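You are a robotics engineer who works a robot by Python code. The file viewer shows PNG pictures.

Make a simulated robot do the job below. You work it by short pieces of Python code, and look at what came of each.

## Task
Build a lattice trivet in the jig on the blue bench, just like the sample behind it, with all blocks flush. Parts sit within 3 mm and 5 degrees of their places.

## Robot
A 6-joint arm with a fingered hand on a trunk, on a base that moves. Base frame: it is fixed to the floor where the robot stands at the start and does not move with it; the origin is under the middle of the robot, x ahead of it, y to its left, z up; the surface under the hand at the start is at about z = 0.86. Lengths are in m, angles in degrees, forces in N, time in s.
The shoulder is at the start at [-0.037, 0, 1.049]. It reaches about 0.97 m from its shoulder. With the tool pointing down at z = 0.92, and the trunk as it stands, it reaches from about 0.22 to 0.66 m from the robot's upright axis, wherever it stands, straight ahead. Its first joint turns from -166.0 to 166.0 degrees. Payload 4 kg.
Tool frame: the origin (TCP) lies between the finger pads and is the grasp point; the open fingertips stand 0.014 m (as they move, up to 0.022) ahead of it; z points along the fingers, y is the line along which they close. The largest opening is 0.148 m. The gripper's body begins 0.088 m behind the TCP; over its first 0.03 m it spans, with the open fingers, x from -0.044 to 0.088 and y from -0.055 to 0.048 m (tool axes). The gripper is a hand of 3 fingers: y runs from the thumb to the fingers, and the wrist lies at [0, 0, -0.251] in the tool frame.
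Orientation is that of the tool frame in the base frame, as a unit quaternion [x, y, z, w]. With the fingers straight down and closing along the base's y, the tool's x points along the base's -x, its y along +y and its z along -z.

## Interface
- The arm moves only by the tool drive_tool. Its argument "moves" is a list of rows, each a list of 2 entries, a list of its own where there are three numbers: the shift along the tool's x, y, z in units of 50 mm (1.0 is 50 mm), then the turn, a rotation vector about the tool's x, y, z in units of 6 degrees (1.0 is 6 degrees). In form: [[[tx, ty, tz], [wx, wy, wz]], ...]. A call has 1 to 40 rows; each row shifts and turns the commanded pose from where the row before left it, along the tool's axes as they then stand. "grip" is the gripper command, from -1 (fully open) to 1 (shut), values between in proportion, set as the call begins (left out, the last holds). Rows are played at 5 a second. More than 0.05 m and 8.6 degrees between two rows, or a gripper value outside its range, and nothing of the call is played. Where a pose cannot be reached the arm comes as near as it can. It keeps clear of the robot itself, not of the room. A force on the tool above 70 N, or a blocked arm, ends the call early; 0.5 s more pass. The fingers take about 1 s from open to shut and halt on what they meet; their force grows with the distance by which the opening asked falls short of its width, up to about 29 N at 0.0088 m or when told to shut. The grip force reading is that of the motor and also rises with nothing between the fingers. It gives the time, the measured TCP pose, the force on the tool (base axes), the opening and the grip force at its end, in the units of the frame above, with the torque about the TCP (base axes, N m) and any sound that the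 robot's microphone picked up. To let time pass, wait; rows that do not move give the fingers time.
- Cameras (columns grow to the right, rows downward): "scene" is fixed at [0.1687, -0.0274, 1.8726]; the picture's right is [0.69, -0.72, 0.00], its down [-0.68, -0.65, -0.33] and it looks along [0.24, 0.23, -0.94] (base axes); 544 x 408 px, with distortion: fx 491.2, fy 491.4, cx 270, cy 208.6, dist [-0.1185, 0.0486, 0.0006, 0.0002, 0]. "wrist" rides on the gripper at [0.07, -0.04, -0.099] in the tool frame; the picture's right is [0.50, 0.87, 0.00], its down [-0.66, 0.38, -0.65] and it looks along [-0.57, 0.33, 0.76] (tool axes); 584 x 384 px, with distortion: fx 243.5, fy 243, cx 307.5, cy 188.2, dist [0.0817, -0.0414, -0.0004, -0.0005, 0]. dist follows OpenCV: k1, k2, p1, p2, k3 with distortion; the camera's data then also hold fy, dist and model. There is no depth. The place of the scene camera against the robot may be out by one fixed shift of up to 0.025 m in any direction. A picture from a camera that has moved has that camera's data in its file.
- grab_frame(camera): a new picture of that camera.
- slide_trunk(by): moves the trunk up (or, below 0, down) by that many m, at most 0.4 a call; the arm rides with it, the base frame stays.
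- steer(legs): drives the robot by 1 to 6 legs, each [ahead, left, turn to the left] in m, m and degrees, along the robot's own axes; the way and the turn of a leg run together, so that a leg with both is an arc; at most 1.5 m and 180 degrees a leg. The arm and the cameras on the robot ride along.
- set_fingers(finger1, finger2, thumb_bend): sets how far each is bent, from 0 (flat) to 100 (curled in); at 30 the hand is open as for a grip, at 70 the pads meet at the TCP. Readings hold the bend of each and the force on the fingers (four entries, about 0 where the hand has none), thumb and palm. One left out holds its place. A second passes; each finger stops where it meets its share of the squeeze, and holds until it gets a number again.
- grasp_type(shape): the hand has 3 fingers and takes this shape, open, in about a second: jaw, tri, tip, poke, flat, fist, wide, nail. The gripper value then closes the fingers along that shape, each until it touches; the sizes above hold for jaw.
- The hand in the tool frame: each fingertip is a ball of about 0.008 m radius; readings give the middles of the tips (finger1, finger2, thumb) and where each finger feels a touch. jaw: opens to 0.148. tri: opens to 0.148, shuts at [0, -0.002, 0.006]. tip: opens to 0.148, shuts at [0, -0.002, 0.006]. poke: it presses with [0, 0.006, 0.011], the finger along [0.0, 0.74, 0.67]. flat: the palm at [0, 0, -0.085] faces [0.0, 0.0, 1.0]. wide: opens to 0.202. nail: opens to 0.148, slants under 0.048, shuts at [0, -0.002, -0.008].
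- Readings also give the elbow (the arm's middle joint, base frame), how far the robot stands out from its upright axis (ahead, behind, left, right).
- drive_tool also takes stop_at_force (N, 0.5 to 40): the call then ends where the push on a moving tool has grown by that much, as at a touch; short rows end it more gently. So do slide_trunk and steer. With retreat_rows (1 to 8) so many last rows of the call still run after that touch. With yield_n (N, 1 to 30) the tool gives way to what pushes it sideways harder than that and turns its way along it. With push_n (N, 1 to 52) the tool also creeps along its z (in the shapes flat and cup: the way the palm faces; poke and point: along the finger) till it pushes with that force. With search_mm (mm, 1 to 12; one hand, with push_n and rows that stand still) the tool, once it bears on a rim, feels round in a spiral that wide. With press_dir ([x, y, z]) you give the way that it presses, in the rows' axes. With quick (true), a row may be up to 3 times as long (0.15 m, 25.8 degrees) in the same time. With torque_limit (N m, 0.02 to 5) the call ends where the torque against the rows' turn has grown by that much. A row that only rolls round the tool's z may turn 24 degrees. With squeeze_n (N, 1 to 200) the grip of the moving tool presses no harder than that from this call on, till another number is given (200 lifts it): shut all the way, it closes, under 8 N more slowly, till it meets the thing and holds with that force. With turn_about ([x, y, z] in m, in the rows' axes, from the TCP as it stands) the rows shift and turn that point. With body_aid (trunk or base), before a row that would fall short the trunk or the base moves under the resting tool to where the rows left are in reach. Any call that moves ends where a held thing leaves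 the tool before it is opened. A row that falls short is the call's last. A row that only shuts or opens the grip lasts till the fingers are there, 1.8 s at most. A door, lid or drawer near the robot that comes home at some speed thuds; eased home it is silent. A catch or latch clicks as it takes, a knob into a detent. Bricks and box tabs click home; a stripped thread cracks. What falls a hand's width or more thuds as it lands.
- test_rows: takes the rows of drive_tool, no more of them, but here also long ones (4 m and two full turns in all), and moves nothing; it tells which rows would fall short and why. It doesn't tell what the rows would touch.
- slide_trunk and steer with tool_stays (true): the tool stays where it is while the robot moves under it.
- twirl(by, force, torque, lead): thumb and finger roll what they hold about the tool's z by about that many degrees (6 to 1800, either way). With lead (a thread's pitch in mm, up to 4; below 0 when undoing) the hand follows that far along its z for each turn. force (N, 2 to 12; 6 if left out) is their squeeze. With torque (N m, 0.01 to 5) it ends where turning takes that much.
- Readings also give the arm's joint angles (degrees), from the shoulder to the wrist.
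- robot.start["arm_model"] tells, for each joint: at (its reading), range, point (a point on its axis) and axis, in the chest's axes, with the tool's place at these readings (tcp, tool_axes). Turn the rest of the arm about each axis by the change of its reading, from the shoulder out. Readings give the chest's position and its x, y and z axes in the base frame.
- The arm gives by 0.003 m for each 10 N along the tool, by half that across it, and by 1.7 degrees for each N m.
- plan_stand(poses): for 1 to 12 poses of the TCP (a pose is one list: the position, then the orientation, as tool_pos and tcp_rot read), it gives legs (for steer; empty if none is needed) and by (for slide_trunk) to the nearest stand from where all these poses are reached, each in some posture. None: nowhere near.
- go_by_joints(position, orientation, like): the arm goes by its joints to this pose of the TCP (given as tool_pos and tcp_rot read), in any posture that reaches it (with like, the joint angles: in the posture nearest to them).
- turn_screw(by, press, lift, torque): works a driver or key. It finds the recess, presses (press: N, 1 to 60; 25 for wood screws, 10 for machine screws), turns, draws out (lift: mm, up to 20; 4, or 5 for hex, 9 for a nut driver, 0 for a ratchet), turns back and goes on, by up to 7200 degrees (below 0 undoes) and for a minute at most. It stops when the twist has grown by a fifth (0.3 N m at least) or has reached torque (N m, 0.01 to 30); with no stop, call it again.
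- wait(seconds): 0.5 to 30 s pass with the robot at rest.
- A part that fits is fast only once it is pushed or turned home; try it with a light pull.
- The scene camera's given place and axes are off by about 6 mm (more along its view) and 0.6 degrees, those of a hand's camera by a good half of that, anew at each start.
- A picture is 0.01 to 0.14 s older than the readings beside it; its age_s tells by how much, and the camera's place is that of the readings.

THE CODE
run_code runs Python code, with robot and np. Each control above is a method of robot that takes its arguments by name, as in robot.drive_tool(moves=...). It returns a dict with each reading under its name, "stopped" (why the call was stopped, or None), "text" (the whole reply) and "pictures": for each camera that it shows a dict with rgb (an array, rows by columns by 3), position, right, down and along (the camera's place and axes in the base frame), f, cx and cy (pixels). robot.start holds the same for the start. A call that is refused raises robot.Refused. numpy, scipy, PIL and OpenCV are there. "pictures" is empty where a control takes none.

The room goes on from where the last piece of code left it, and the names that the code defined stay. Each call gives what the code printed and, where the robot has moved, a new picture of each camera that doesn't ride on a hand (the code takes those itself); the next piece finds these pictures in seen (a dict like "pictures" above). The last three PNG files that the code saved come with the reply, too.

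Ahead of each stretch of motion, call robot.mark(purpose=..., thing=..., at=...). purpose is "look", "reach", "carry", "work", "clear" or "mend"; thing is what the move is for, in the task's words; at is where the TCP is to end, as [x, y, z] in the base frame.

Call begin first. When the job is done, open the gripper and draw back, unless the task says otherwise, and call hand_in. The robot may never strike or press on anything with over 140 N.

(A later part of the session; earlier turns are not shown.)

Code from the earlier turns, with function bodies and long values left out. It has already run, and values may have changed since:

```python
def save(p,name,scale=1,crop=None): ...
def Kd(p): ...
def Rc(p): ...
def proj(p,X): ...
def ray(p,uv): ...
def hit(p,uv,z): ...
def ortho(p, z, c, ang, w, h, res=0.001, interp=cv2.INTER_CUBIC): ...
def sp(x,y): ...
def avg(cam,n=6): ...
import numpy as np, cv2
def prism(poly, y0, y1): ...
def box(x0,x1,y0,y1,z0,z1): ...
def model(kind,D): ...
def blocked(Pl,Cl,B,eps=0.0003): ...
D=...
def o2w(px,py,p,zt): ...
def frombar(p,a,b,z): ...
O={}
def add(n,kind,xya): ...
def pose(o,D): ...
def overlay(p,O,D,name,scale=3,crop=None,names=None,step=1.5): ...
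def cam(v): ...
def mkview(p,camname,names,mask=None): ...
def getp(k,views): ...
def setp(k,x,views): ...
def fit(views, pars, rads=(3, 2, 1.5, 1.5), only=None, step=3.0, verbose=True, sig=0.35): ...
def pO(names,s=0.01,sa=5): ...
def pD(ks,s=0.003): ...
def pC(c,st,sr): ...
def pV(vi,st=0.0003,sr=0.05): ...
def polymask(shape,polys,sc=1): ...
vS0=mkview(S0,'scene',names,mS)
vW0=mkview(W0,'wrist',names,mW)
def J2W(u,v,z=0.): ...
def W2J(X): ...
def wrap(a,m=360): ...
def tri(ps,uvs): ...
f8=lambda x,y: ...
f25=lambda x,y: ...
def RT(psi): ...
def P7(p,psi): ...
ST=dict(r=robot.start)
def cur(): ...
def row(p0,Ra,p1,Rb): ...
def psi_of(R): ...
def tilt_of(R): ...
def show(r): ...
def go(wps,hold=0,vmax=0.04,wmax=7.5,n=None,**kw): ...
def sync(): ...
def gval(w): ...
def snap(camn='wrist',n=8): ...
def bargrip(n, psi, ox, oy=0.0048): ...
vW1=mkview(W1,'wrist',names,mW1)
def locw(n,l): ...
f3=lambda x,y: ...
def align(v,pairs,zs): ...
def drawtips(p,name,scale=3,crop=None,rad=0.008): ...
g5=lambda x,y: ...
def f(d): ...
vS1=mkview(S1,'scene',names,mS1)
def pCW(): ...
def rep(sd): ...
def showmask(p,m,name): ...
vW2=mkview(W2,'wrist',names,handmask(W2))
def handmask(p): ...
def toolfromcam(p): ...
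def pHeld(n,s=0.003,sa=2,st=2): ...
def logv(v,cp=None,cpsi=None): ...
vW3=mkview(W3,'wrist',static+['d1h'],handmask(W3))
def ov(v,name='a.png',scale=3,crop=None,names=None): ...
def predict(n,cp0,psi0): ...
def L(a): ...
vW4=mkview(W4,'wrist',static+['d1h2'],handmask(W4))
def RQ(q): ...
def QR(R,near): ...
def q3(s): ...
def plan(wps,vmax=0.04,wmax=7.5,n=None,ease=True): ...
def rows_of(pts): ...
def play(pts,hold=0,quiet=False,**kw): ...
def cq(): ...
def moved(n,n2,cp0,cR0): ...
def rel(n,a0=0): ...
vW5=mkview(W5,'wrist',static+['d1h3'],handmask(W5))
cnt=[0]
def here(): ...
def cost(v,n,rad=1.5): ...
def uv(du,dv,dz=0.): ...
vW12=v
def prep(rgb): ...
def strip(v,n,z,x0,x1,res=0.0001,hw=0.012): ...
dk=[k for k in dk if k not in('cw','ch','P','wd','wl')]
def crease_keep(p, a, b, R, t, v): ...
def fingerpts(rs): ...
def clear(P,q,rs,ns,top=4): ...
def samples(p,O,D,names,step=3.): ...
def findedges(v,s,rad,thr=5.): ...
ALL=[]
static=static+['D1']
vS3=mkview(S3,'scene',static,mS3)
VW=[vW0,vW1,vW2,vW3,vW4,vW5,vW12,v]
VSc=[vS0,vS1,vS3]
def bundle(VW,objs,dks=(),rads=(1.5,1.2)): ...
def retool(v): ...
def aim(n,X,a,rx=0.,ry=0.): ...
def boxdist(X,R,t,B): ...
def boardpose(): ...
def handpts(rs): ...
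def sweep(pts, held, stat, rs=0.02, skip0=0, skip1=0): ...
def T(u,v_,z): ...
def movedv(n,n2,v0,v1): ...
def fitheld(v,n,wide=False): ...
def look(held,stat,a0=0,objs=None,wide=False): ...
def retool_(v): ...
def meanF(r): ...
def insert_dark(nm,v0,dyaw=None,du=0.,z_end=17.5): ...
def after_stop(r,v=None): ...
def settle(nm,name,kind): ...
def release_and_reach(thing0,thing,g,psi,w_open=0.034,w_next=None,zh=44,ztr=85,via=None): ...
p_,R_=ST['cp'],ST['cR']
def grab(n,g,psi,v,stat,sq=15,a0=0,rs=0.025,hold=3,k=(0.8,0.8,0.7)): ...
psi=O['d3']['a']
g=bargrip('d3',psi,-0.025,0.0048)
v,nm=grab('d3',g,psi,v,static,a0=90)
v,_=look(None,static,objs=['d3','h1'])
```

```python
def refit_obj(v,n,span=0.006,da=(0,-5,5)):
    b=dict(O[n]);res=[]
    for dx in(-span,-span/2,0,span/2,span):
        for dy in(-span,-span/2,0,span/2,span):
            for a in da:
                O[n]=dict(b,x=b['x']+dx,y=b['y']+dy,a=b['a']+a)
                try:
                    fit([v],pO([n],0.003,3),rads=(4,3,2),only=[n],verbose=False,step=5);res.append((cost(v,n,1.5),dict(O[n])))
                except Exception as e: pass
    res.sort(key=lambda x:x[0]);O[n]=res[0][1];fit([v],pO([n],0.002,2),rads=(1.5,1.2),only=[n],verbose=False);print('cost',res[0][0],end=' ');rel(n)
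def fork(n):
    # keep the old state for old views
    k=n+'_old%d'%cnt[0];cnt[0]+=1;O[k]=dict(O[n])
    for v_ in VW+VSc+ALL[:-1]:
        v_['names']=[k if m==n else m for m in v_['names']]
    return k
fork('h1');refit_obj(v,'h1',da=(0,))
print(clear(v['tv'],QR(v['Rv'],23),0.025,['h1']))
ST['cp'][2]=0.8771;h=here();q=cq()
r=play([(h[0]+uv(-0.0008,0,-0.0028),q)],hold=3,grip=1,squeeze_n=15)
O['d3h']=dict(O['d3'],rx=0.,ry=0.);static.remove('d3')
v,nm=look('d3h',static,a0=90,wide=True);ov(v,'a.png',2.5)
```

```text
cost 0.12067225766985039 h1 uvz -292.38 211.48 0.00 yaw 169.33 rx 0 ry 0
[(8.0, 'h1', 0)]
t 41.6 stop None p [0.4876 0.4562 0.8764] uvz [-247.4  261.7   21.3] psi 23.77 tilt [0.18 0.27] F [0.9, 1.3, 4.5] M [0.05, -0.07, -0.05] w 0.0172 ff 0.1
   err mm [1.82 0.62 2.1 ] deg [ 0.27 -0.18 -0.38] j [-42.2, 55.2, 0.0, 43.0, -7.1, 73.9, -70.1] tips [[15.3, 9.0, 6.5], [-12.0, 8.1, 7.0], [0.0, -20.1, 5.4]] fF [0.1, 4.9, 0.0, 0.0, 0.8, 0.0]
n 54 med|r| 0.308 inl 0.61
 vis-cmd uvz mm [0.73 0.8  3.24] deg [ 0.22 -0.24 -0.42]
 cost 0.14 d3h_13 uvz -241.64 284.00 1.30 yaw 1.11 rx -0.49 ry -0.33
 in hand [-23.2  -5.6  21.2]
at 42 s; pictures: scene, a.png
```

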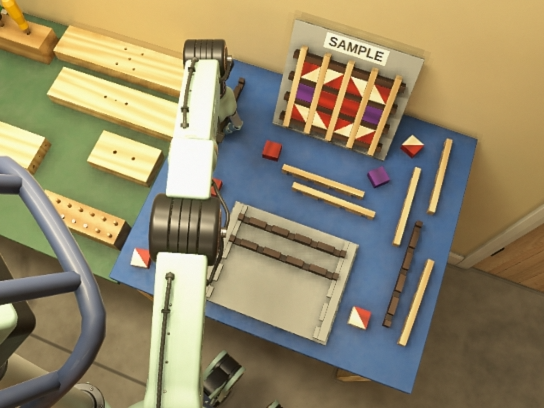

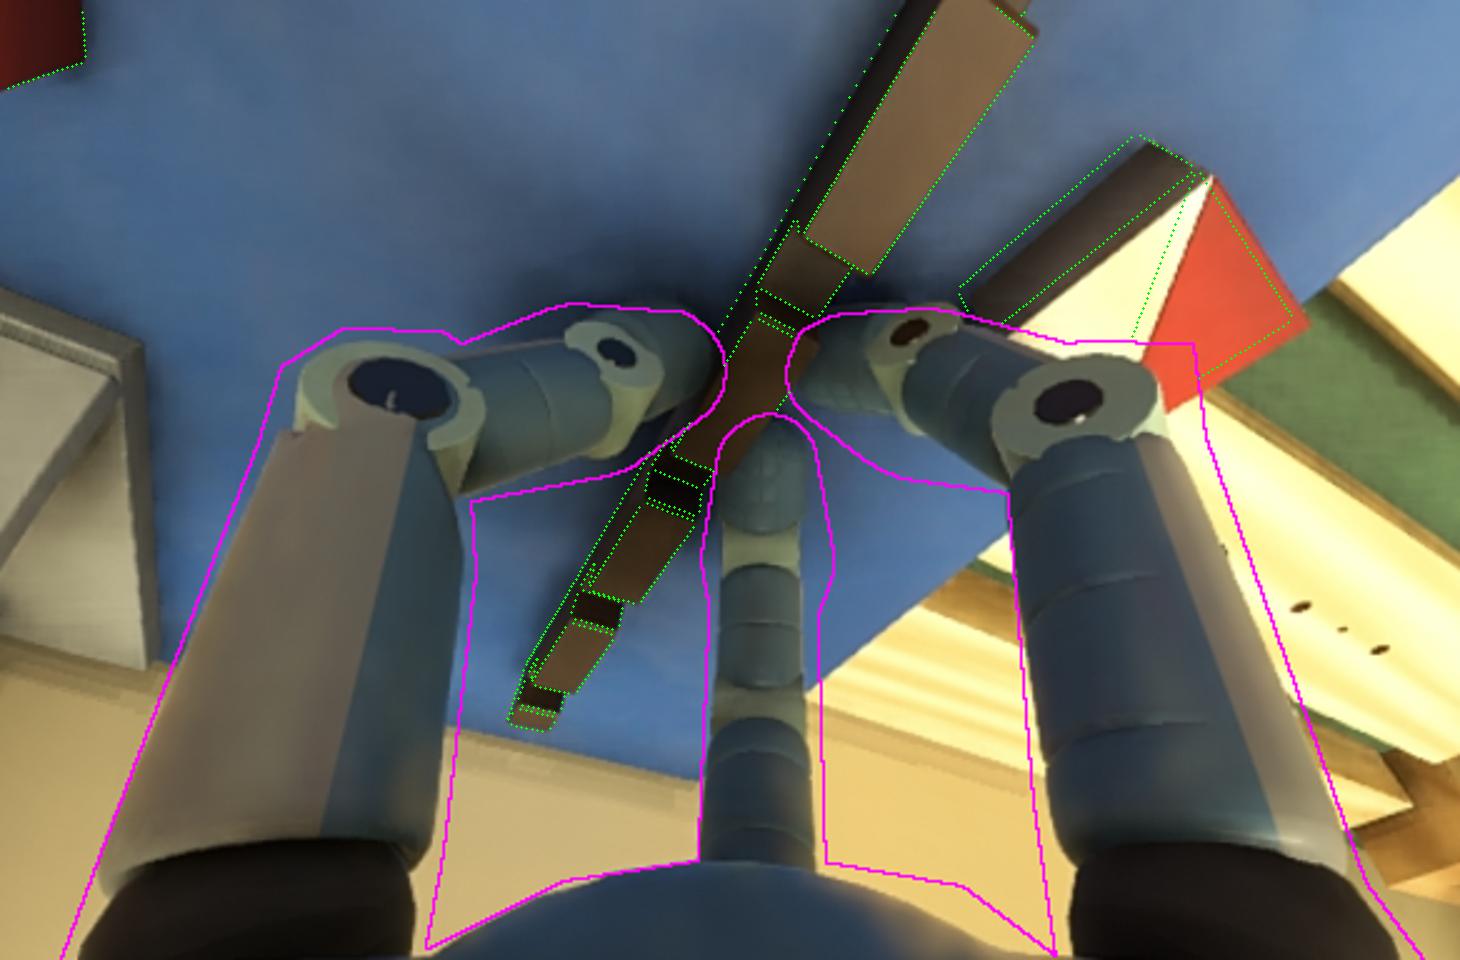

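```python
print(r['text'])
v['d']=np.zeros(6);fit([v],pV(0,0.0008,0.1),rads=(4,3,2,1.5),only=['r2']);retool_(v);print(W2J(v['tv'])*1e3, W2J(ALL[-2]['tv'])*1e3)
fork('h1');refit_obj(v,'h1',da=(0,));print(fitheld(v,nm,True));rel(nm,90)
print(clear(v['tv'],QR(v['Rv'],23),[0.0177,0.0145,0.02],['h1']))
save(ALL[-2]['raw'],'a.png',5,(270,30,560,230));save(v['raw'],'b.png',5,(270,30,560,230))
```

```text
clock: 41.6
tool_pos: [0.4876, 0.4562, 0.8764]
tcp_rot: [-0.206, 0.979, 0.002, 0.002]
wrist_force: [0.9, 1.3, 4.5]
mean force: [0.19, 0.31, 3.16]
moment: [0.05, -0.07, -0.05]
gripper_width: 0.0172
finger_force: 0.1
shape: jaw
bend: [65.0, 66.0, 64.0]
finger forces: [0.1, 4.9, 0.0, 0.0, 0.8, 0.0]
fingertips: [[0.0153, 0.009, 0.0065], [-0.012, 0.0081, 0.007], [0.0, -0.0201, 0.0054]]
touch: [-, [-0.0116, 0.0048, 0.014], [0.0003, -0.0132, 0.0061]]
joint angles: [-42.2, 55.2, 0.0, 43.0, -7.1, 73.9, -70.1]
elbow: [0.2353, 0.2219, 1.186]
joints allow a turn about the tool's z of: [240.0, -100.0]
trunk travel left (down, up): [-0.2, 0.117]
robot x, y, heading: [0.0004, 0.0035, -0.1]
stands out: [0.541, 0.309, 0.51, 0.26]
chest position: [-0.0662, 0.0009, 1.0533]
chest axes: [[0.9839, 0.0001, -0.1788], [-0.0001, 1.0, 0.0], [0.1788, 0.0, 0.9839]]
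n 16 med|r| 0.146 inl 0.94
[-246.68875211  260.44774768   22.19419168] [-243.76300553  260.33102389   22.48943216]
cost 0.18467001908375594 h1 uvz -294.92 210.42 0.00 yaw 170.07 rx 0 ry 0
0.1396287421799746
d3h_13 uvz -241.57 283.84 1.07 yaw 1.23 rx -0.51 ry -0.33
[(12.6, 'h1', 0)]
at 42 s; pictures: a.png, b.png
```

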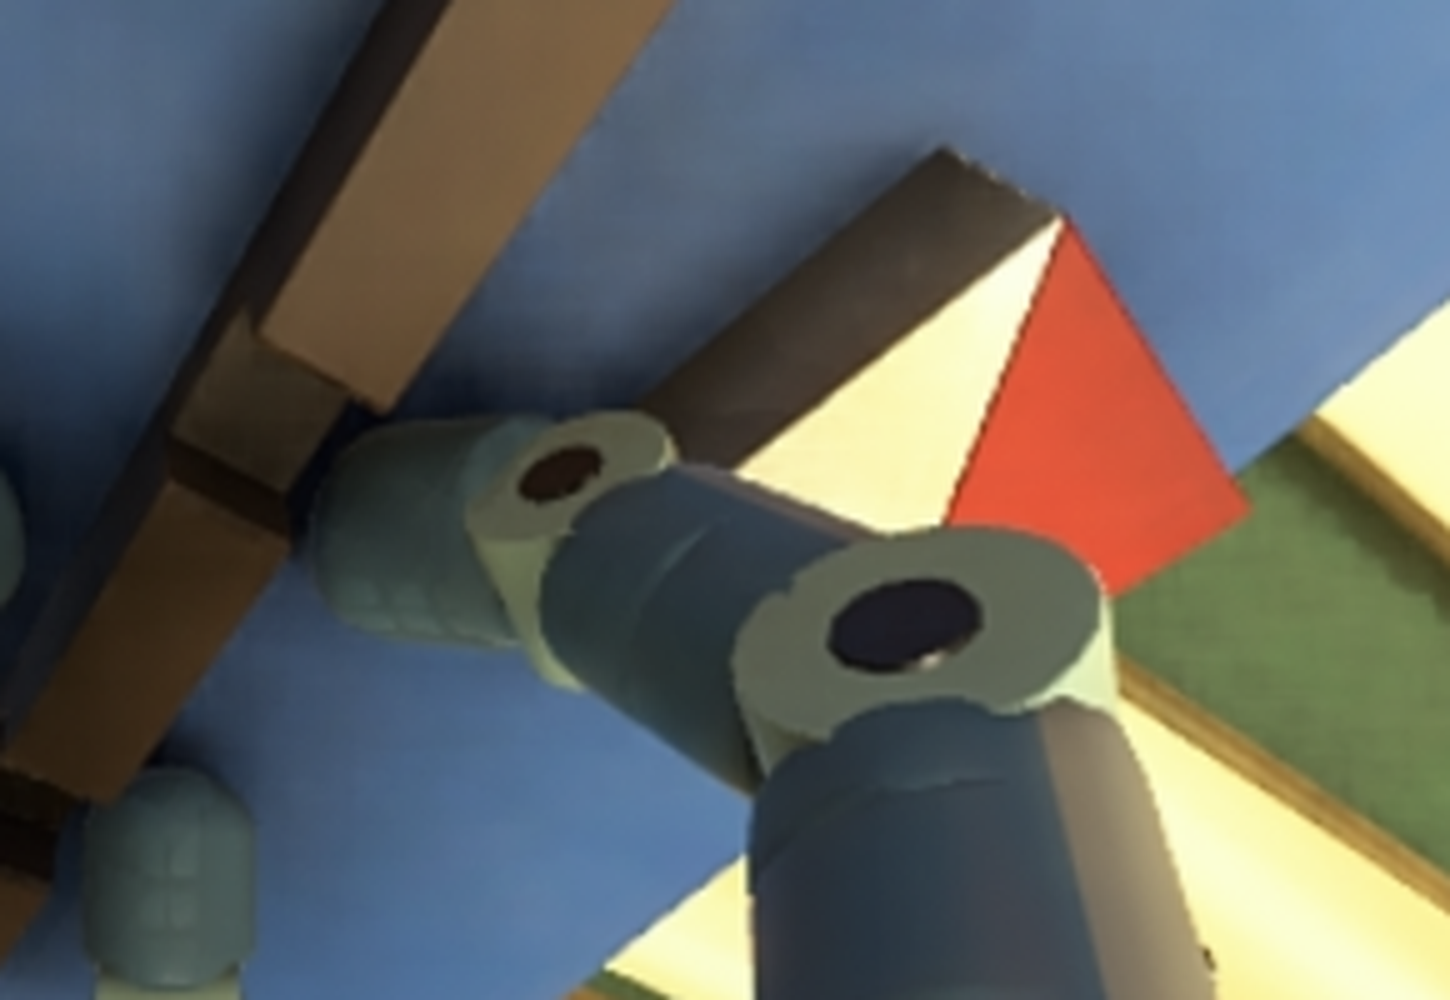

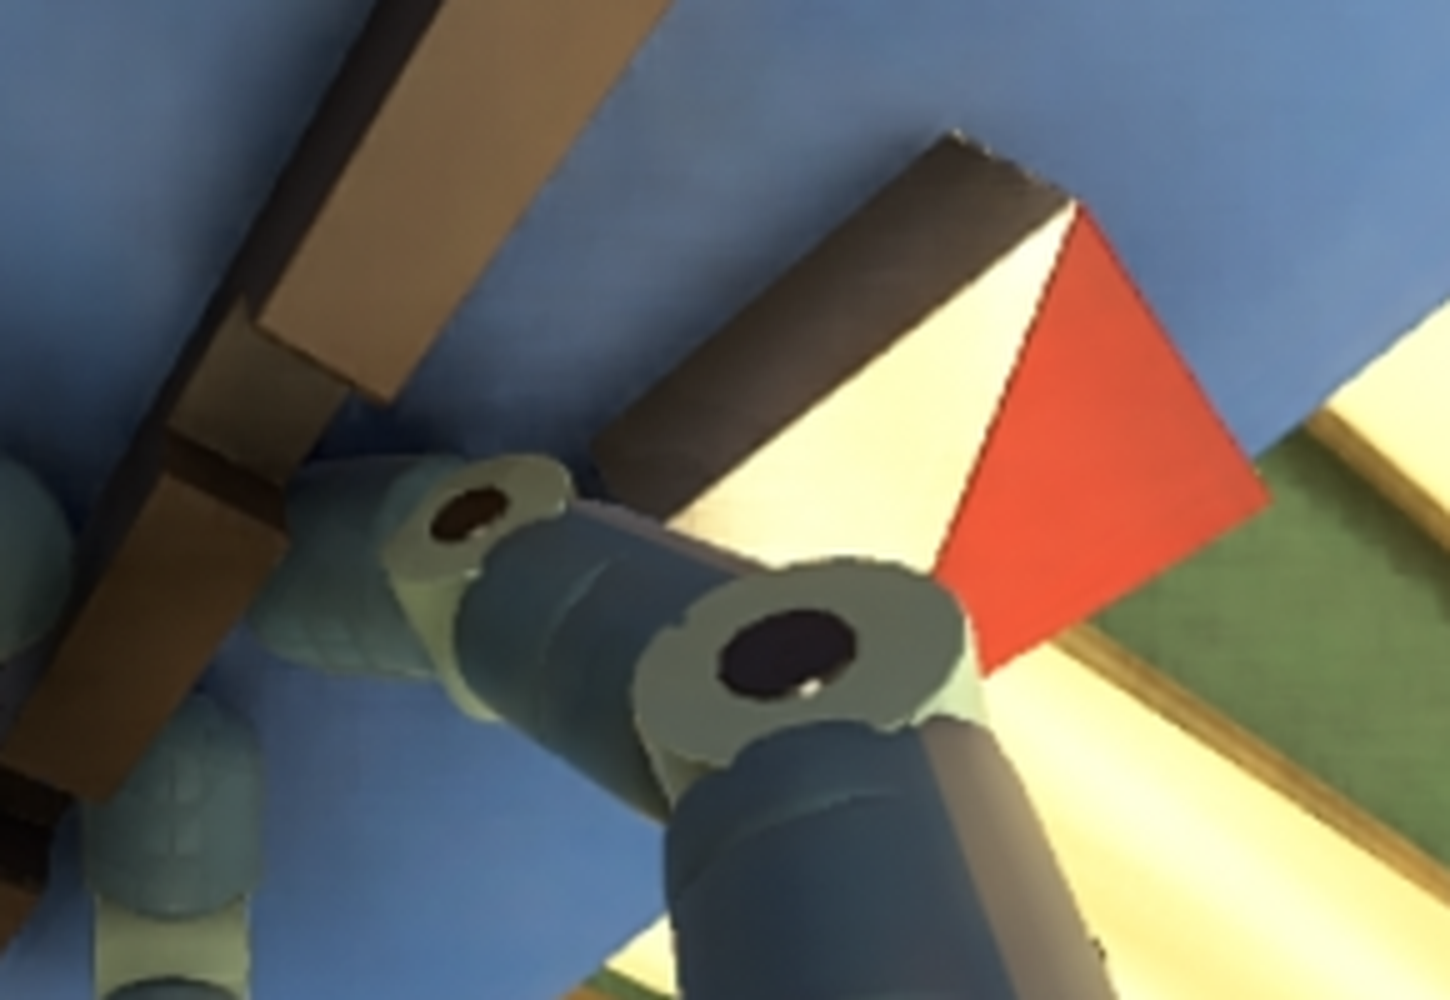

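```python
h=here();q=cq()
r=play([(h[0]+[0,0,0.0022],q)],hold=4,grip=1,squeeze_n=15);print([l for l in r['text'].split('\n') if 'touch' in l or 'mean' in l])
v,nm=look(nm,static,a0=90,wide=True);ov(v,'a.png',2.5)
```

```text
t 42.9 stop None p [0.4874 0.4559 0.8766] uvz [-247.2  261.4   21.5] psi 23.77 tilt [0.18 0.27] F [0.9, -0.4, -0.9] M [0.0, 0.01, 0.01] w 0.0152 ff 15.3
   err mm [1.62 0.32 0.1 ] deg [ 0.27 -0.18 -0.38] j [-42.2, 55.3, 0.0, 42.8, -7.1, 74.2, -70.1] tips [[8.1, 6.2, 2.3], [-3.6, 5.3, 3.8], [-0.4, -17.8, 5.6]] fF [0.1, 15.7, 0.0, 0.1, 14.7, 0.0]
['mean force: [-0.09, -0.11, -0.29]', 'touch: [-, [-0.0019, 0.0022, 0.005], [-0.0005, -0.0124, 0.005]]']
n 171 med|r| 0.228 inl 0.82
 vis-cmd uvz mm [0.67 0.34 0.72] deg [-0.12 -0.18 -0.34]
 cost 0.146 d3h_15 uvz -241.91 281.94 1.90 yaw 2.13 rx 2.39 ry 0.2
 in hand [-21.6  -5.3  20.3]
at 43 s; pictures: scene, a.png
```

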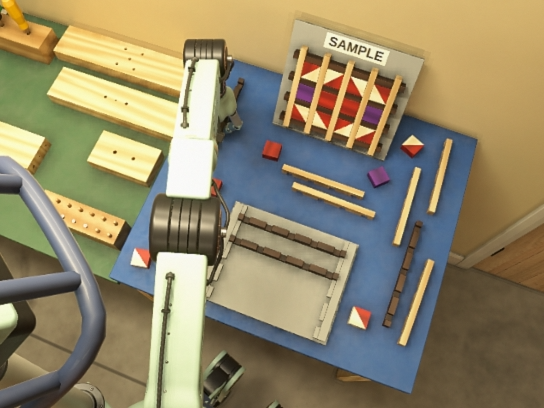

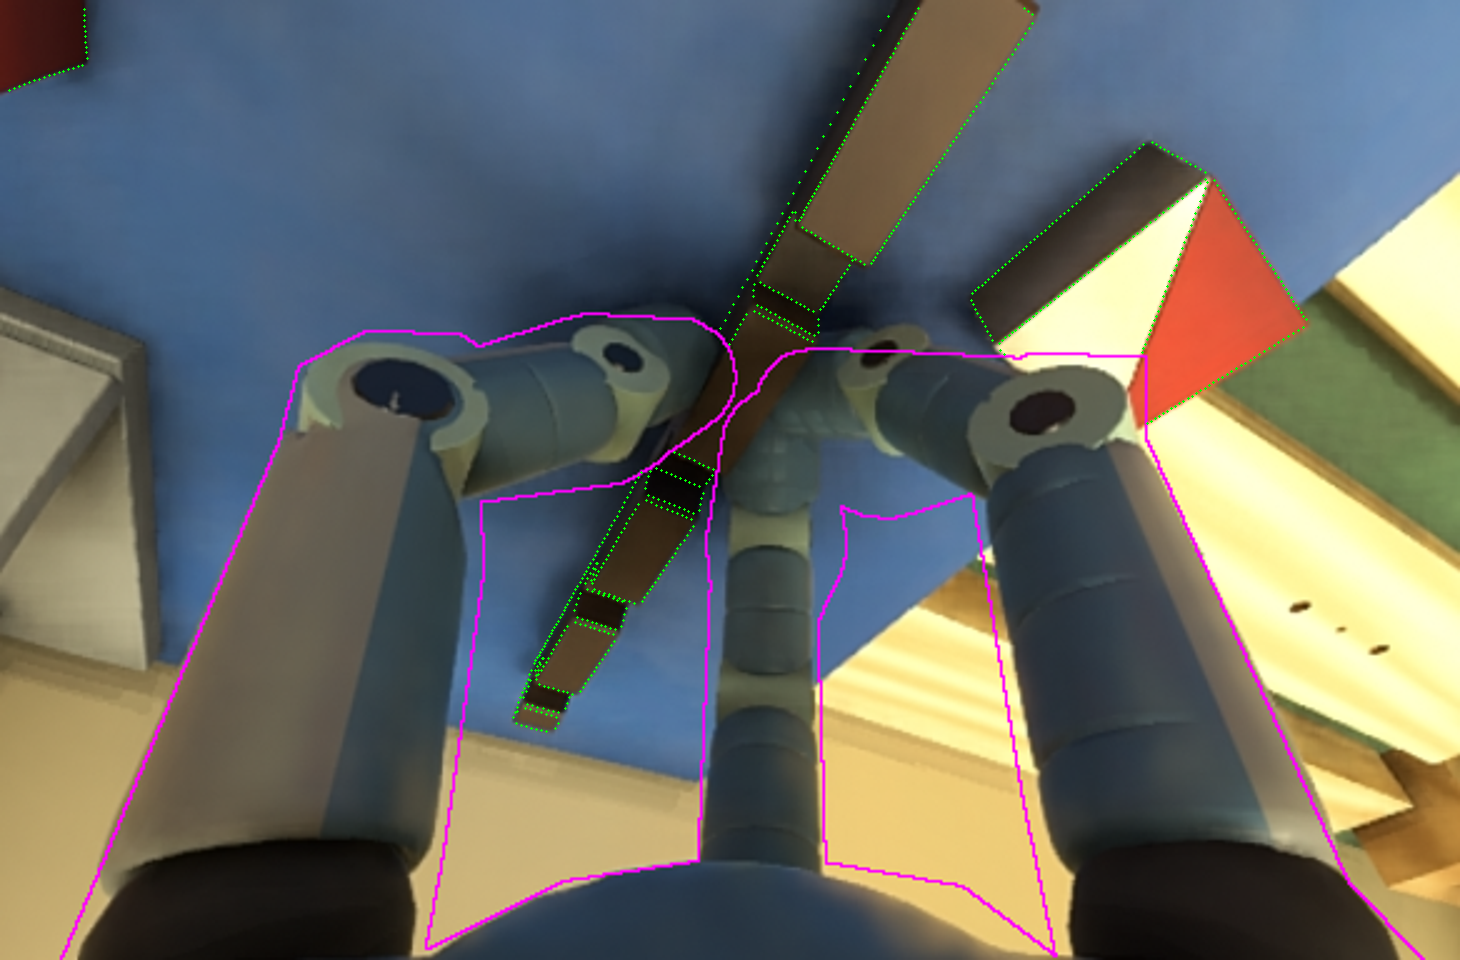

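```python
h=here();q=cq();ja=O['jig']['a'];bias=uv(0.0016+v['err']@uv(1,0),0,0)-[0,0,0.0008]
P_,q_=aim(nm,T(-0.8,-23.2,25.3),ja,rx=3,ry=-0.2);P_=P_+uv(0.0016+0.0007,0,-0.0006);u0=W2J(h[0])*1e3;u1=W2J(P_)*1e3;print(u0,u1,q,q_)
pts=plan([(T(u0[0]+1,u0[1]-3,46),q),(T(u0[0]+22,205,70),q+[-6,0,0]),(T(-150,85,74),q+[-38,0,0]),(T(u1[0]-14,u1[1]+11,68),q_+[6,0,0]),(T(u1[0]-2,u1[1]+1.5,u1[2]+8),q_),(P_,q_)],wmax=8.3)
sw_=sweep(pts,nm,static,skip0=1,skip1=1);print(len(pts),sw_)
if sw_[0][0]>8:
    robot.mark(purpose='carry',thing='dark bar',at=L(P_-[0,0,0.013]))
    r=play(pts,hold=1)
    v,nm=look(nm,static);ov(v,'a.png',2.5)
```

```text
[-247.53373517  259.829201     21.38873888] [-20.52319591 -16.96714855  44.10211996] [24.14237112  0.          0.        ] [-67.9876256   -0.13880459  -0.71863423]
16 [(14.1, 'jig', 14), (15.9, 'h1', 1), (18.7, 'D2', 13), (21.1, 'D1', 11)]
t 46.5 stop None p [0.3173 0.1409 0.8979] uvz [-21.9 -16.7  42.8] psi -67.98 tilt [0.89 0.09] F [0.0, -1.0, -0.6] M [-0.01, 0.0, 0.03] w 0.0148 ff 14.9
   err mm [-0.3   1.33 -1.31] deg [ 0.23 -0.17  0.01] j [-23.1, 5.8, 0.0, 127.2, -7.2, 36.6, 6.5] tips [[7.1, 4.9, 2.2], [-3.9, 6.4, 4.8], [-0.4, -17.8, 5.6]] fF [0.1, 16.5, 0.0, 0.0, 13.6, 0.0]
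n 1272 med|r| 0.168 inl 0.93
 vis-cmd uvz mm [-2.24 -0.45 -1.48] deg [ 0.27 -0.32 -0.07]
 cost 0.145 d3h_16 uvz -0.98 -22.42 21.92 yaw 0.77 rx 3.83 ry 0.53
 in hand [-21.7  -5.1  20.7]
at 47 s; pictures: scene, a.png
```

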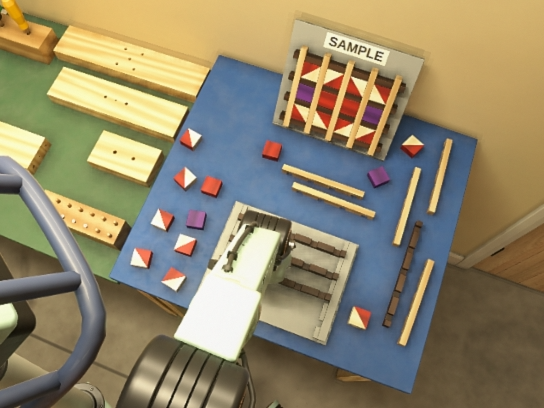

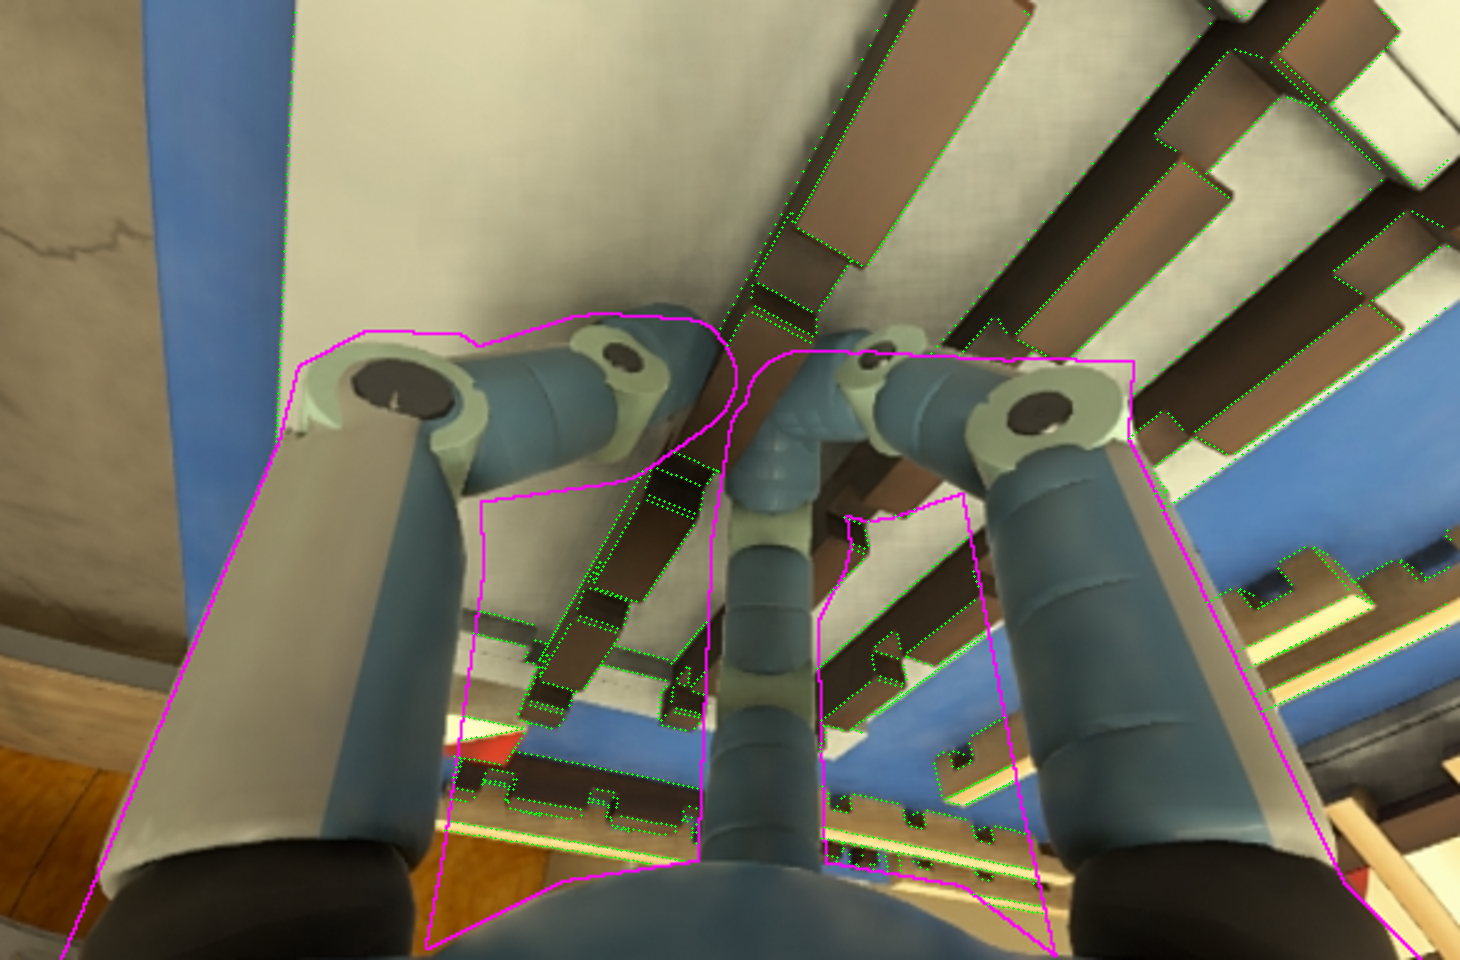

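```python
def insert_dark(nm,v0,dy=0.,du=0.):
    o=O[nm];z0=min(o['dz']*1e3,22.7);rx=min(max(o['rx'],2.5),3.5)
    seq=[(-0.1,1.1,z0,rx),(0.3,0.9,20.7,rx),(0.4,0.4,19.8,rx),(0.4,-0.2,19.3,rx),(0.4,-0.7,18.7,rx),(0.4,-0.7,17.5,rx),(0.35,-0.35,16,2.2),(0.3,-0.2,14,1.2),(0.3,-0.2,12.5,0.8),(0.3,-0.2,11.7,0.8)]
    pts=[aim(nm,T(u+du,v0+dv,z),O['jig']['a']+dy,rx=r_,ry=0.1) for u,dv,z,r_ in seq]
    r=play(pts,hold=1,stop_at_force=7);return r
r=insert_dark(nm,-25)
v,nm=look(nm,static);ov(v,'a.png',2.5)
```

```text
t 48.9 stop None p [0.3163 0.1384 0.8864] uvz [-19.9 -18.6  31.3] psi -68.99 tilt [-1.77 -1.56] F [-2.2, 1.0, -1.2] M [0.02, 0.03, -0.02] w 0.0148 ff 14.3
   err mm [-0.5   0.45 -2.12] deg [ 0.14 -0.16 -0.24] j [-23.1, 8.8, 0.0, 125.2, -7.9, 39.1, 8.1] tips [[7.1, 4.9, 2.2], [-3.0, 5.0, 5.1], [-0.4, -17.8, 5.6]] fF [0.0, 0.0, 0.0, 0.0, 14.6, 0.1]
n 1141 med|r| 0.171 inl 0.9
 vis-cmd uvz mm [-1.77  0.57 -1.37] deg [-0.02 -0.18 -0.23]
 cost 0.137 d3h_17 uvz 0.61 -24.54 11.88 yaw -0.17 rx 0.06 ry -0.12
 in hand [-21.5  -5.4  20.8]
at 49 s; pictures: scene, a.png
```

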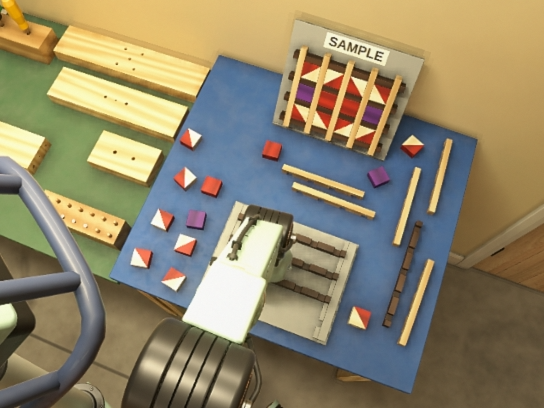

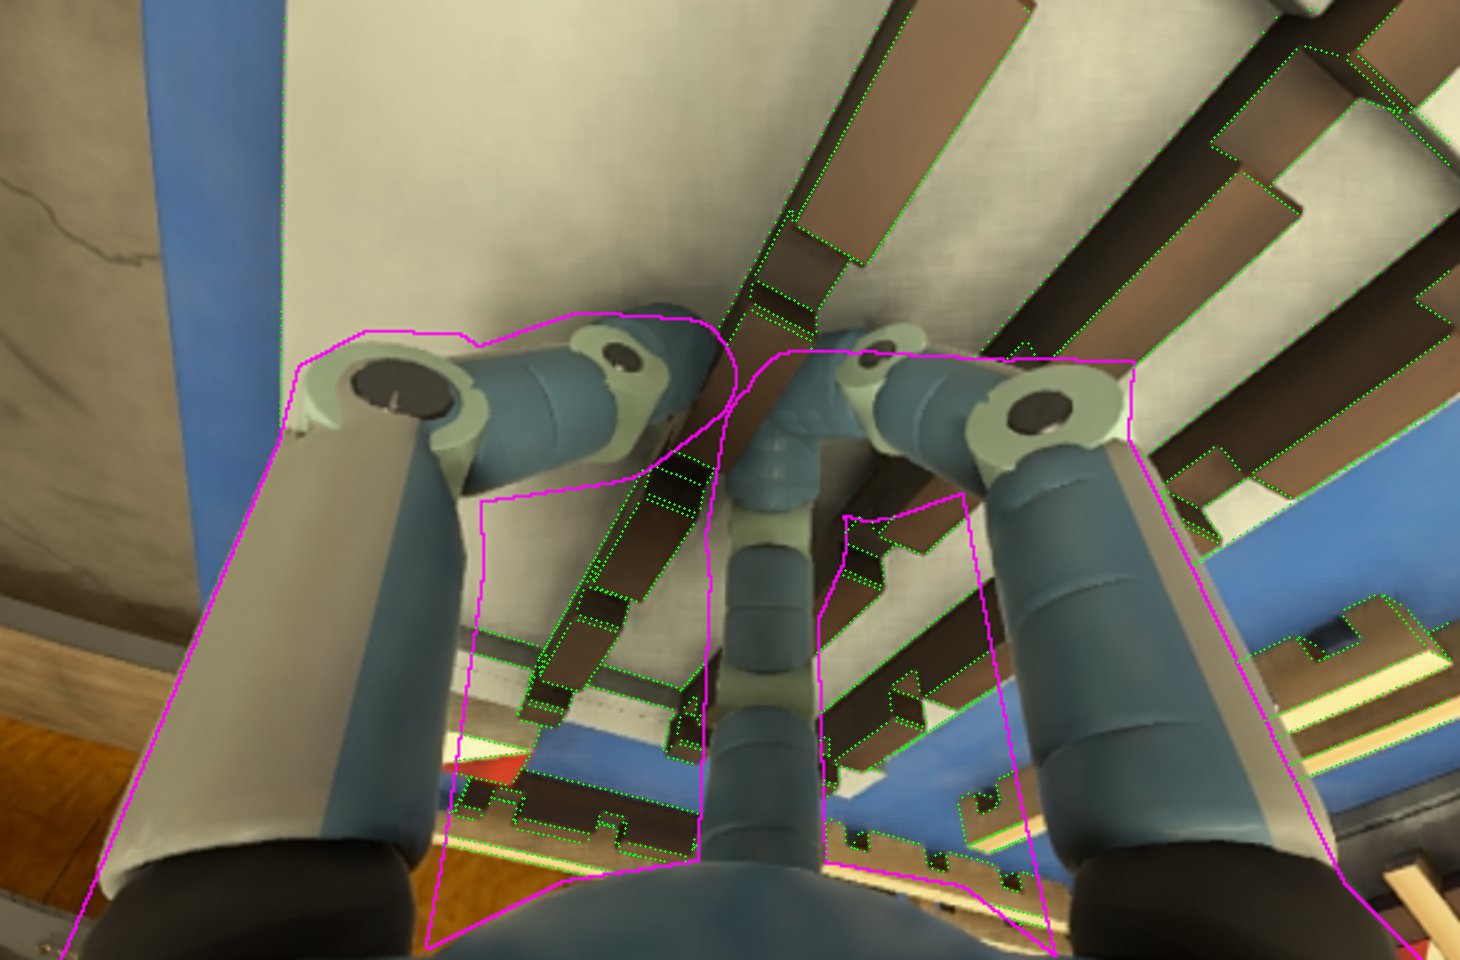

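```python
settle(nm,'D3','dark')
psi=O['d4']['a']-180;g=bargrip('d4',psi,-0.025,0.0046);g[2]=0.8765
print(clear(g,psi,0.025,static))
r=release_and_reach('dark bar','dark bar',g,psi,zh=45)
v,_=look(None,static,objs=['d4','l5','h8']);ov(v,'a.png',2.5)
```

```text
[(3.2, 'd4', 0), (10.5, 'l5', 1), (17.3, 'l3', 2), (63.9, 'jig', 2)]
14 [(14.3, 'd4', 13), (20.8, 'l5', 13), (24.9, 'l3', 13), (25.0, 'D3', 2)]
t 53.6 stop None p [ 0.5389 -0.0624  0.9007] uvz [251.  109.6  45.6] psi -159.15 tilt [ 0.25 -0.07] F [0.1, 0.2, -0.8] M [0.0, -0.02, -0.03] w 0.0337 ff 0.2
   err mm [-0.87 -1.6   0.59] deg [-0.07 -0.25 -0.4 ] j [6.4, 29.9, 0.0, 83.4, 1.3, 56.3, 62.0] tips [[21.9, 12.2, 5.9], [-22.3, 13.3, 5.9], [-0.1, -24.9, 6.3]] fF [0.0, 0.0, 0.0, 0.0, 0.1, 0.0]
n 710 med|r| 0.244 inl 0.84
 vis-cmd uvz mm [ 1.25 -0.83  1.01] deg [-0.27 -0.29 -0.24]
d4 uvz 244.74 86.22 0.00 yaw 88.64 rx 0 ry 0
l5 uvz 286.74 35.92 0.00 yaw 86.82 rx 0 ry 0
h8 uvz 186.11 -35.33 0.00 yaw 0.18 rx 0 ry 0
at 54 s; pictures: scene, a.png
```

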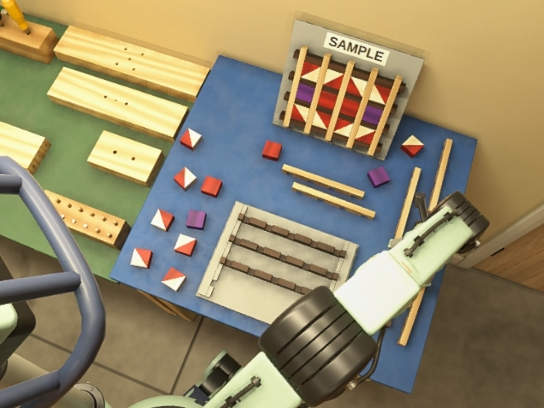

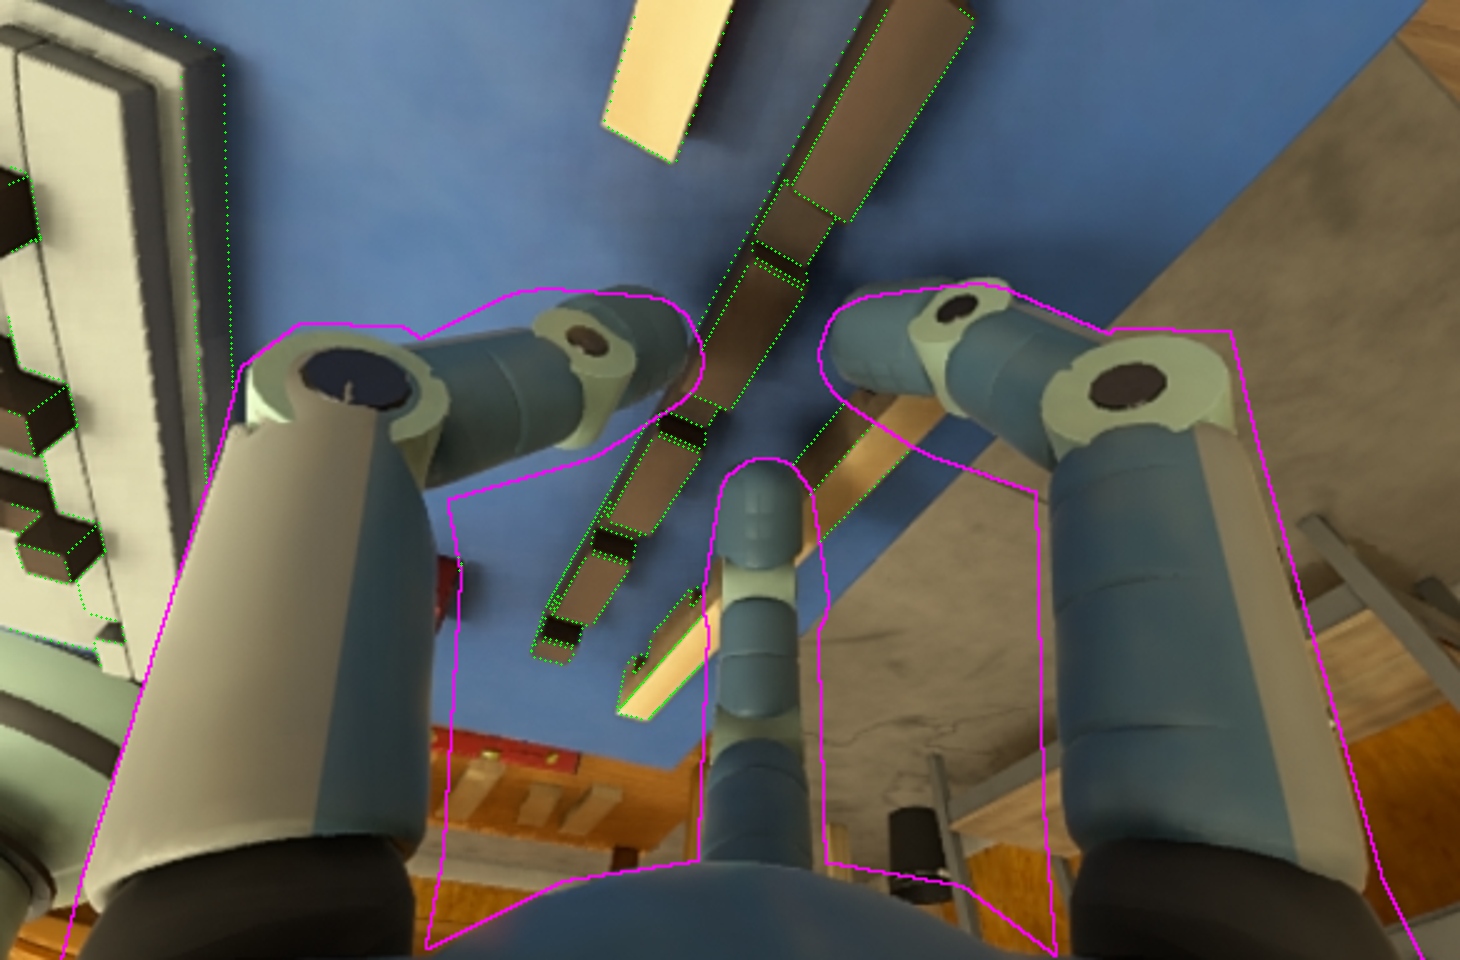

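```python
S4=snap('scene',3)
mS4=polymask(S4['rgb'].shape,[[(412,190),(465,186),(495,215),(470,262),(425,300),(385,345),(375,408),(120,408),(200,350),(255,345),(262,320),(320,282),(335,288),(380,245),(410,225)]])
vS4=mkview(S4,'scene',static,mS4);VSc=[vS0,vS1,vS3,vS4]
for v_ in ALL:
    v_['skip']=[n for n in v_['names'] if 'h_' in n or n.startswith('d1h')]
sel=[x for x in ALL if abs(W2J(x['tv'])[2]-0.045)<0.006];print(len(sel))
VW=[vW0,vW1,vW2,vW3,vW4,vW5,vW12]+sel
objs=sorted(set(n for v_ in VW+VSc for n in v_['names'] if not('h_' in n or n.startswith('d1h') or n=='tmp')));print(objs)
bundle(VW,objs,dk)
for x in sel: retool(x)
for n in('D1','D2','D3'):rel(n)
```

```text
5
['D1', 'D2', 'D3', 'd1', 'd2', 'd3', 'd4', 'h1', 'h1_old11', 'h2', 'h3', 'h4', 'h5', 'h6', 'h7', 'h8', 'jig', 'l1', 'l2', 'l3', 'l4', 'l5', 'p1', 'p2', 'r1', 'r2']
n 16283 med|r| 0.144 inl 0.94
{'Ld': (237.1, 0.09), 'hd': (19.8, 0.04), 'nwd': (14.0, 0.04), 'ndd': (10.16, 0.04), 'Ll': (186.97, 0.1), 'hl': (19.67, 0.03), 'nwl': (14.17, 0.08), 'ndl': (10.32, 0.06), 'sb': (35.88, 0.04), 'hb': (19.58, 0.04), 'ja': (139.75, 0.07), 'jb': (109.35, 0.05), 'tp': (11.82, 0.06), 'tr': (20.36, 0.08), 'tt': (20.31, 0.06), 'xi': (119.19, 0.07), 'xt': (109.88, 0.05), 'sw': (14.19, 0.1), 'zt': (855.37, 2.67)}
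wrist [ 1.63  3.77 10.74] [ 0.24 -0.08 -0.07] [0.25, 1.76, 2.02, 0.4, 0.78, 0.85]
jig {'x': 0.3415, 'y': 0.1272, 'a': -67.1538, 'dz': 0.0} [0.0002, 0.0002, 0.0596]
 camtool-read mm [-1.24 -0.44  1.3 ] deg [ 0.05  0.03 -0.02] | vis-cam mm [-0.06  0.38 -0.12] deg [0.   0.01 0.03]
 camtool-read mm [-1.53  0.2   1.08] deg [-0.1  -0.06  0.01] | vis-cam mm [0.81 0.39 0.09] deg [-0.03  0.03  0.08]
 camtool-read mm [0.89 0.45 1.75] deg [0.09 0.01 0.06] | vis-cam mm [ 0.16  0.58 -0.53] deg [-0.02  0.02  0.02]
 camtool-read mm [ 0.98  1.07 -1.01] deg [ 0.11  0.05 -0.05] | vis-cam mm [-0.93 -0.22  1.14] deg [0.01 0.03 0.02]
 camtool-read mm [-1.75  1.08 -0.61] deg [ 0.04 -0.    0.19] | vis-cam mm [ 1.1  -0.16  0.  ] deg [-0.01 -0.03 -0.04]
 camtool-read mm [-0.2   1.05  1.16] deg [0.18 0.02 0.02] | vis-cam mm [-0.33  0.04 -0.46] deg [-0.05  0.03  0.04]
 camtool-read mm [0.61 1.46 0.35] deg [0.16 0.02 0.12] | vis-cam mm [ 0.25  0.47 -0.23] deg [-0.05 -0.02 -0.04]
 camtool-read mm [-0.14  0.15 -0.96] deg [-0.05  0.05  0.06] | vis-cam mm [ 0.24 -0.54  0.52] deg [ 0.03  0.   -0.07]
 camtool-read mm [ 0.43  0.77 -0.99] deg [-0.04  0.05  0.08] | vis-cam mm [-0.5   0.19  0.96] deg [ 0.03  0.06 -0.07]
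 camtool-read mm [0.25 0.34 0.84] deg [-0.07 -0.02 -0.03] | vis-cam mm [ 0.18 -1.35 -0.03] deg [-0.02  0.02  0.04]
 camtool-read mm [-0.99 -0.33  0.25] deg [ 0.02 -0.13 -0.06] | vis-cam mm [ 0.19  0.52 -0.61] deg [ 0.   -0.05  0.03]
 camtool-read mm [2.31 1.55 1.05] deg [-0.03  0.07  0.13] | vis-cam mm [-1.03 -0.67 -0.7 ] deg [-0.07 -0.06 -0.04]
 vis-cmd uvz mm [ 0.77 -0.18  0.29] vis-read [ 0.43  0.   -0.41]
 vis-cmd uvz mm [-1.33  0.17  1.3 ] vis-read [-0.96  0.16 -0.11]
 vis-cmd uvz mm [ 2.34 -0.96  3.66] vis-read [ 1.07 -0.06  0.78]
 vis-cmd uvz mm [-1.83 -0.31 -1.62] vis-read [-0.48 -0.55 -0.3 ]
 vis-cmd uvz mm [0.93 0.12 0.96] vis-read [-0.21  1.54  0.37]
D1 uvz 0.14 75.17 11.78 yaw -0.03 rx 0 ry 0
D2 uvz 0.27 24.90 11.79 yaw -0.01 rx 0 ry 0
D3 uvz 0.20 -25.16 11.79 yaw 0.11 rx 0 ry 0
at 54 s; pictures: none, as the robot has not moved
```

```python
psi=O['d4']['a']-180;g=bargrip('d4',psi,-0.025,0.0048);g[2]=D['zt']+0.0215
O['d4']['a']=psi   # same bar, described from the other end
v,nm=grab('d4',g,psi,v,static,a0=-90,k=(0.8,0.8,0.5),hold=4);print([l for l in ST['r']['text'].split('\n') if 'touch' in l or 'mean' in l]);ov(v,'a.png',2.5)
```

```text
clear [(3.4, 'd4', 0), (10.1, 'l5', 1), (17.2, 'l3', 2)]
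t 55.0 stop None p [ 0.5412 -0.0583  0.8752] uvz [248.5 112.1  19.8] psi -159.13 tilt [ 0.38 -0.16] F [0.0, 0.6, 1.1] M [0.02, 0.0, -0.01] w 0.0337 ff 0.1
   err mm [ 0.74  1.19 -1.19] deg [-0.16 -0.38 -0.56] j [6.0, 31.9, 0.0, 84.3, 1.2, 53.3, 62.4] tips [[22.8, 13.7, 5.5], [-22.3, 13.3, 5.9], [-0.1, -24.9, 6.3]] fF [0.6, 0.0, 0.0, 0.0, 0.6, 0.1]
t 56.2 stop None p [ 0.54   -0.0587  0.8758] uvz [248.4 110.8  20.4] psi -159.13 tilt [ 0.38 -0.16] F [-0.8, -0.7, 2.5] M [0.01, 0.01, 0.02] w 0.0167 ff 11.4
   err mm [-0.46  0.79 -0.59] deg [-0.16 -0.38 -0.56] j [6.0, 31.8, 0.0, 84.3, 1.1, 53.4, 62.4] tips [[15.5, 8.9, 5.9], [-11.5, 7.1, 7.6], [-0.1, -19.2, 7.0]] fF [0.1, 4.0, 0.1, 0.0, 1.7, 0.0]
n 331 med|r| 0.268 inl 0.77
 vis-cmd uvz mm [-0.35  0.81  0.33] deg [-0.07 -0.26 -0.43]
 cost 0.113 d4h_18 uvz 242.07 86.31 -0.05 yaw -2.76 rx -0.98 ry -0.15
 in hand [-25.7  -6.1  21.3]
['mean force: [-0.12, -0.25, 1.84]', 'touch: [-, [-0.011, 0.0023, 0.0117], [-0.0003, -0.012, 0.0067]]']
at 56 s; pictures: scene, a.png
```

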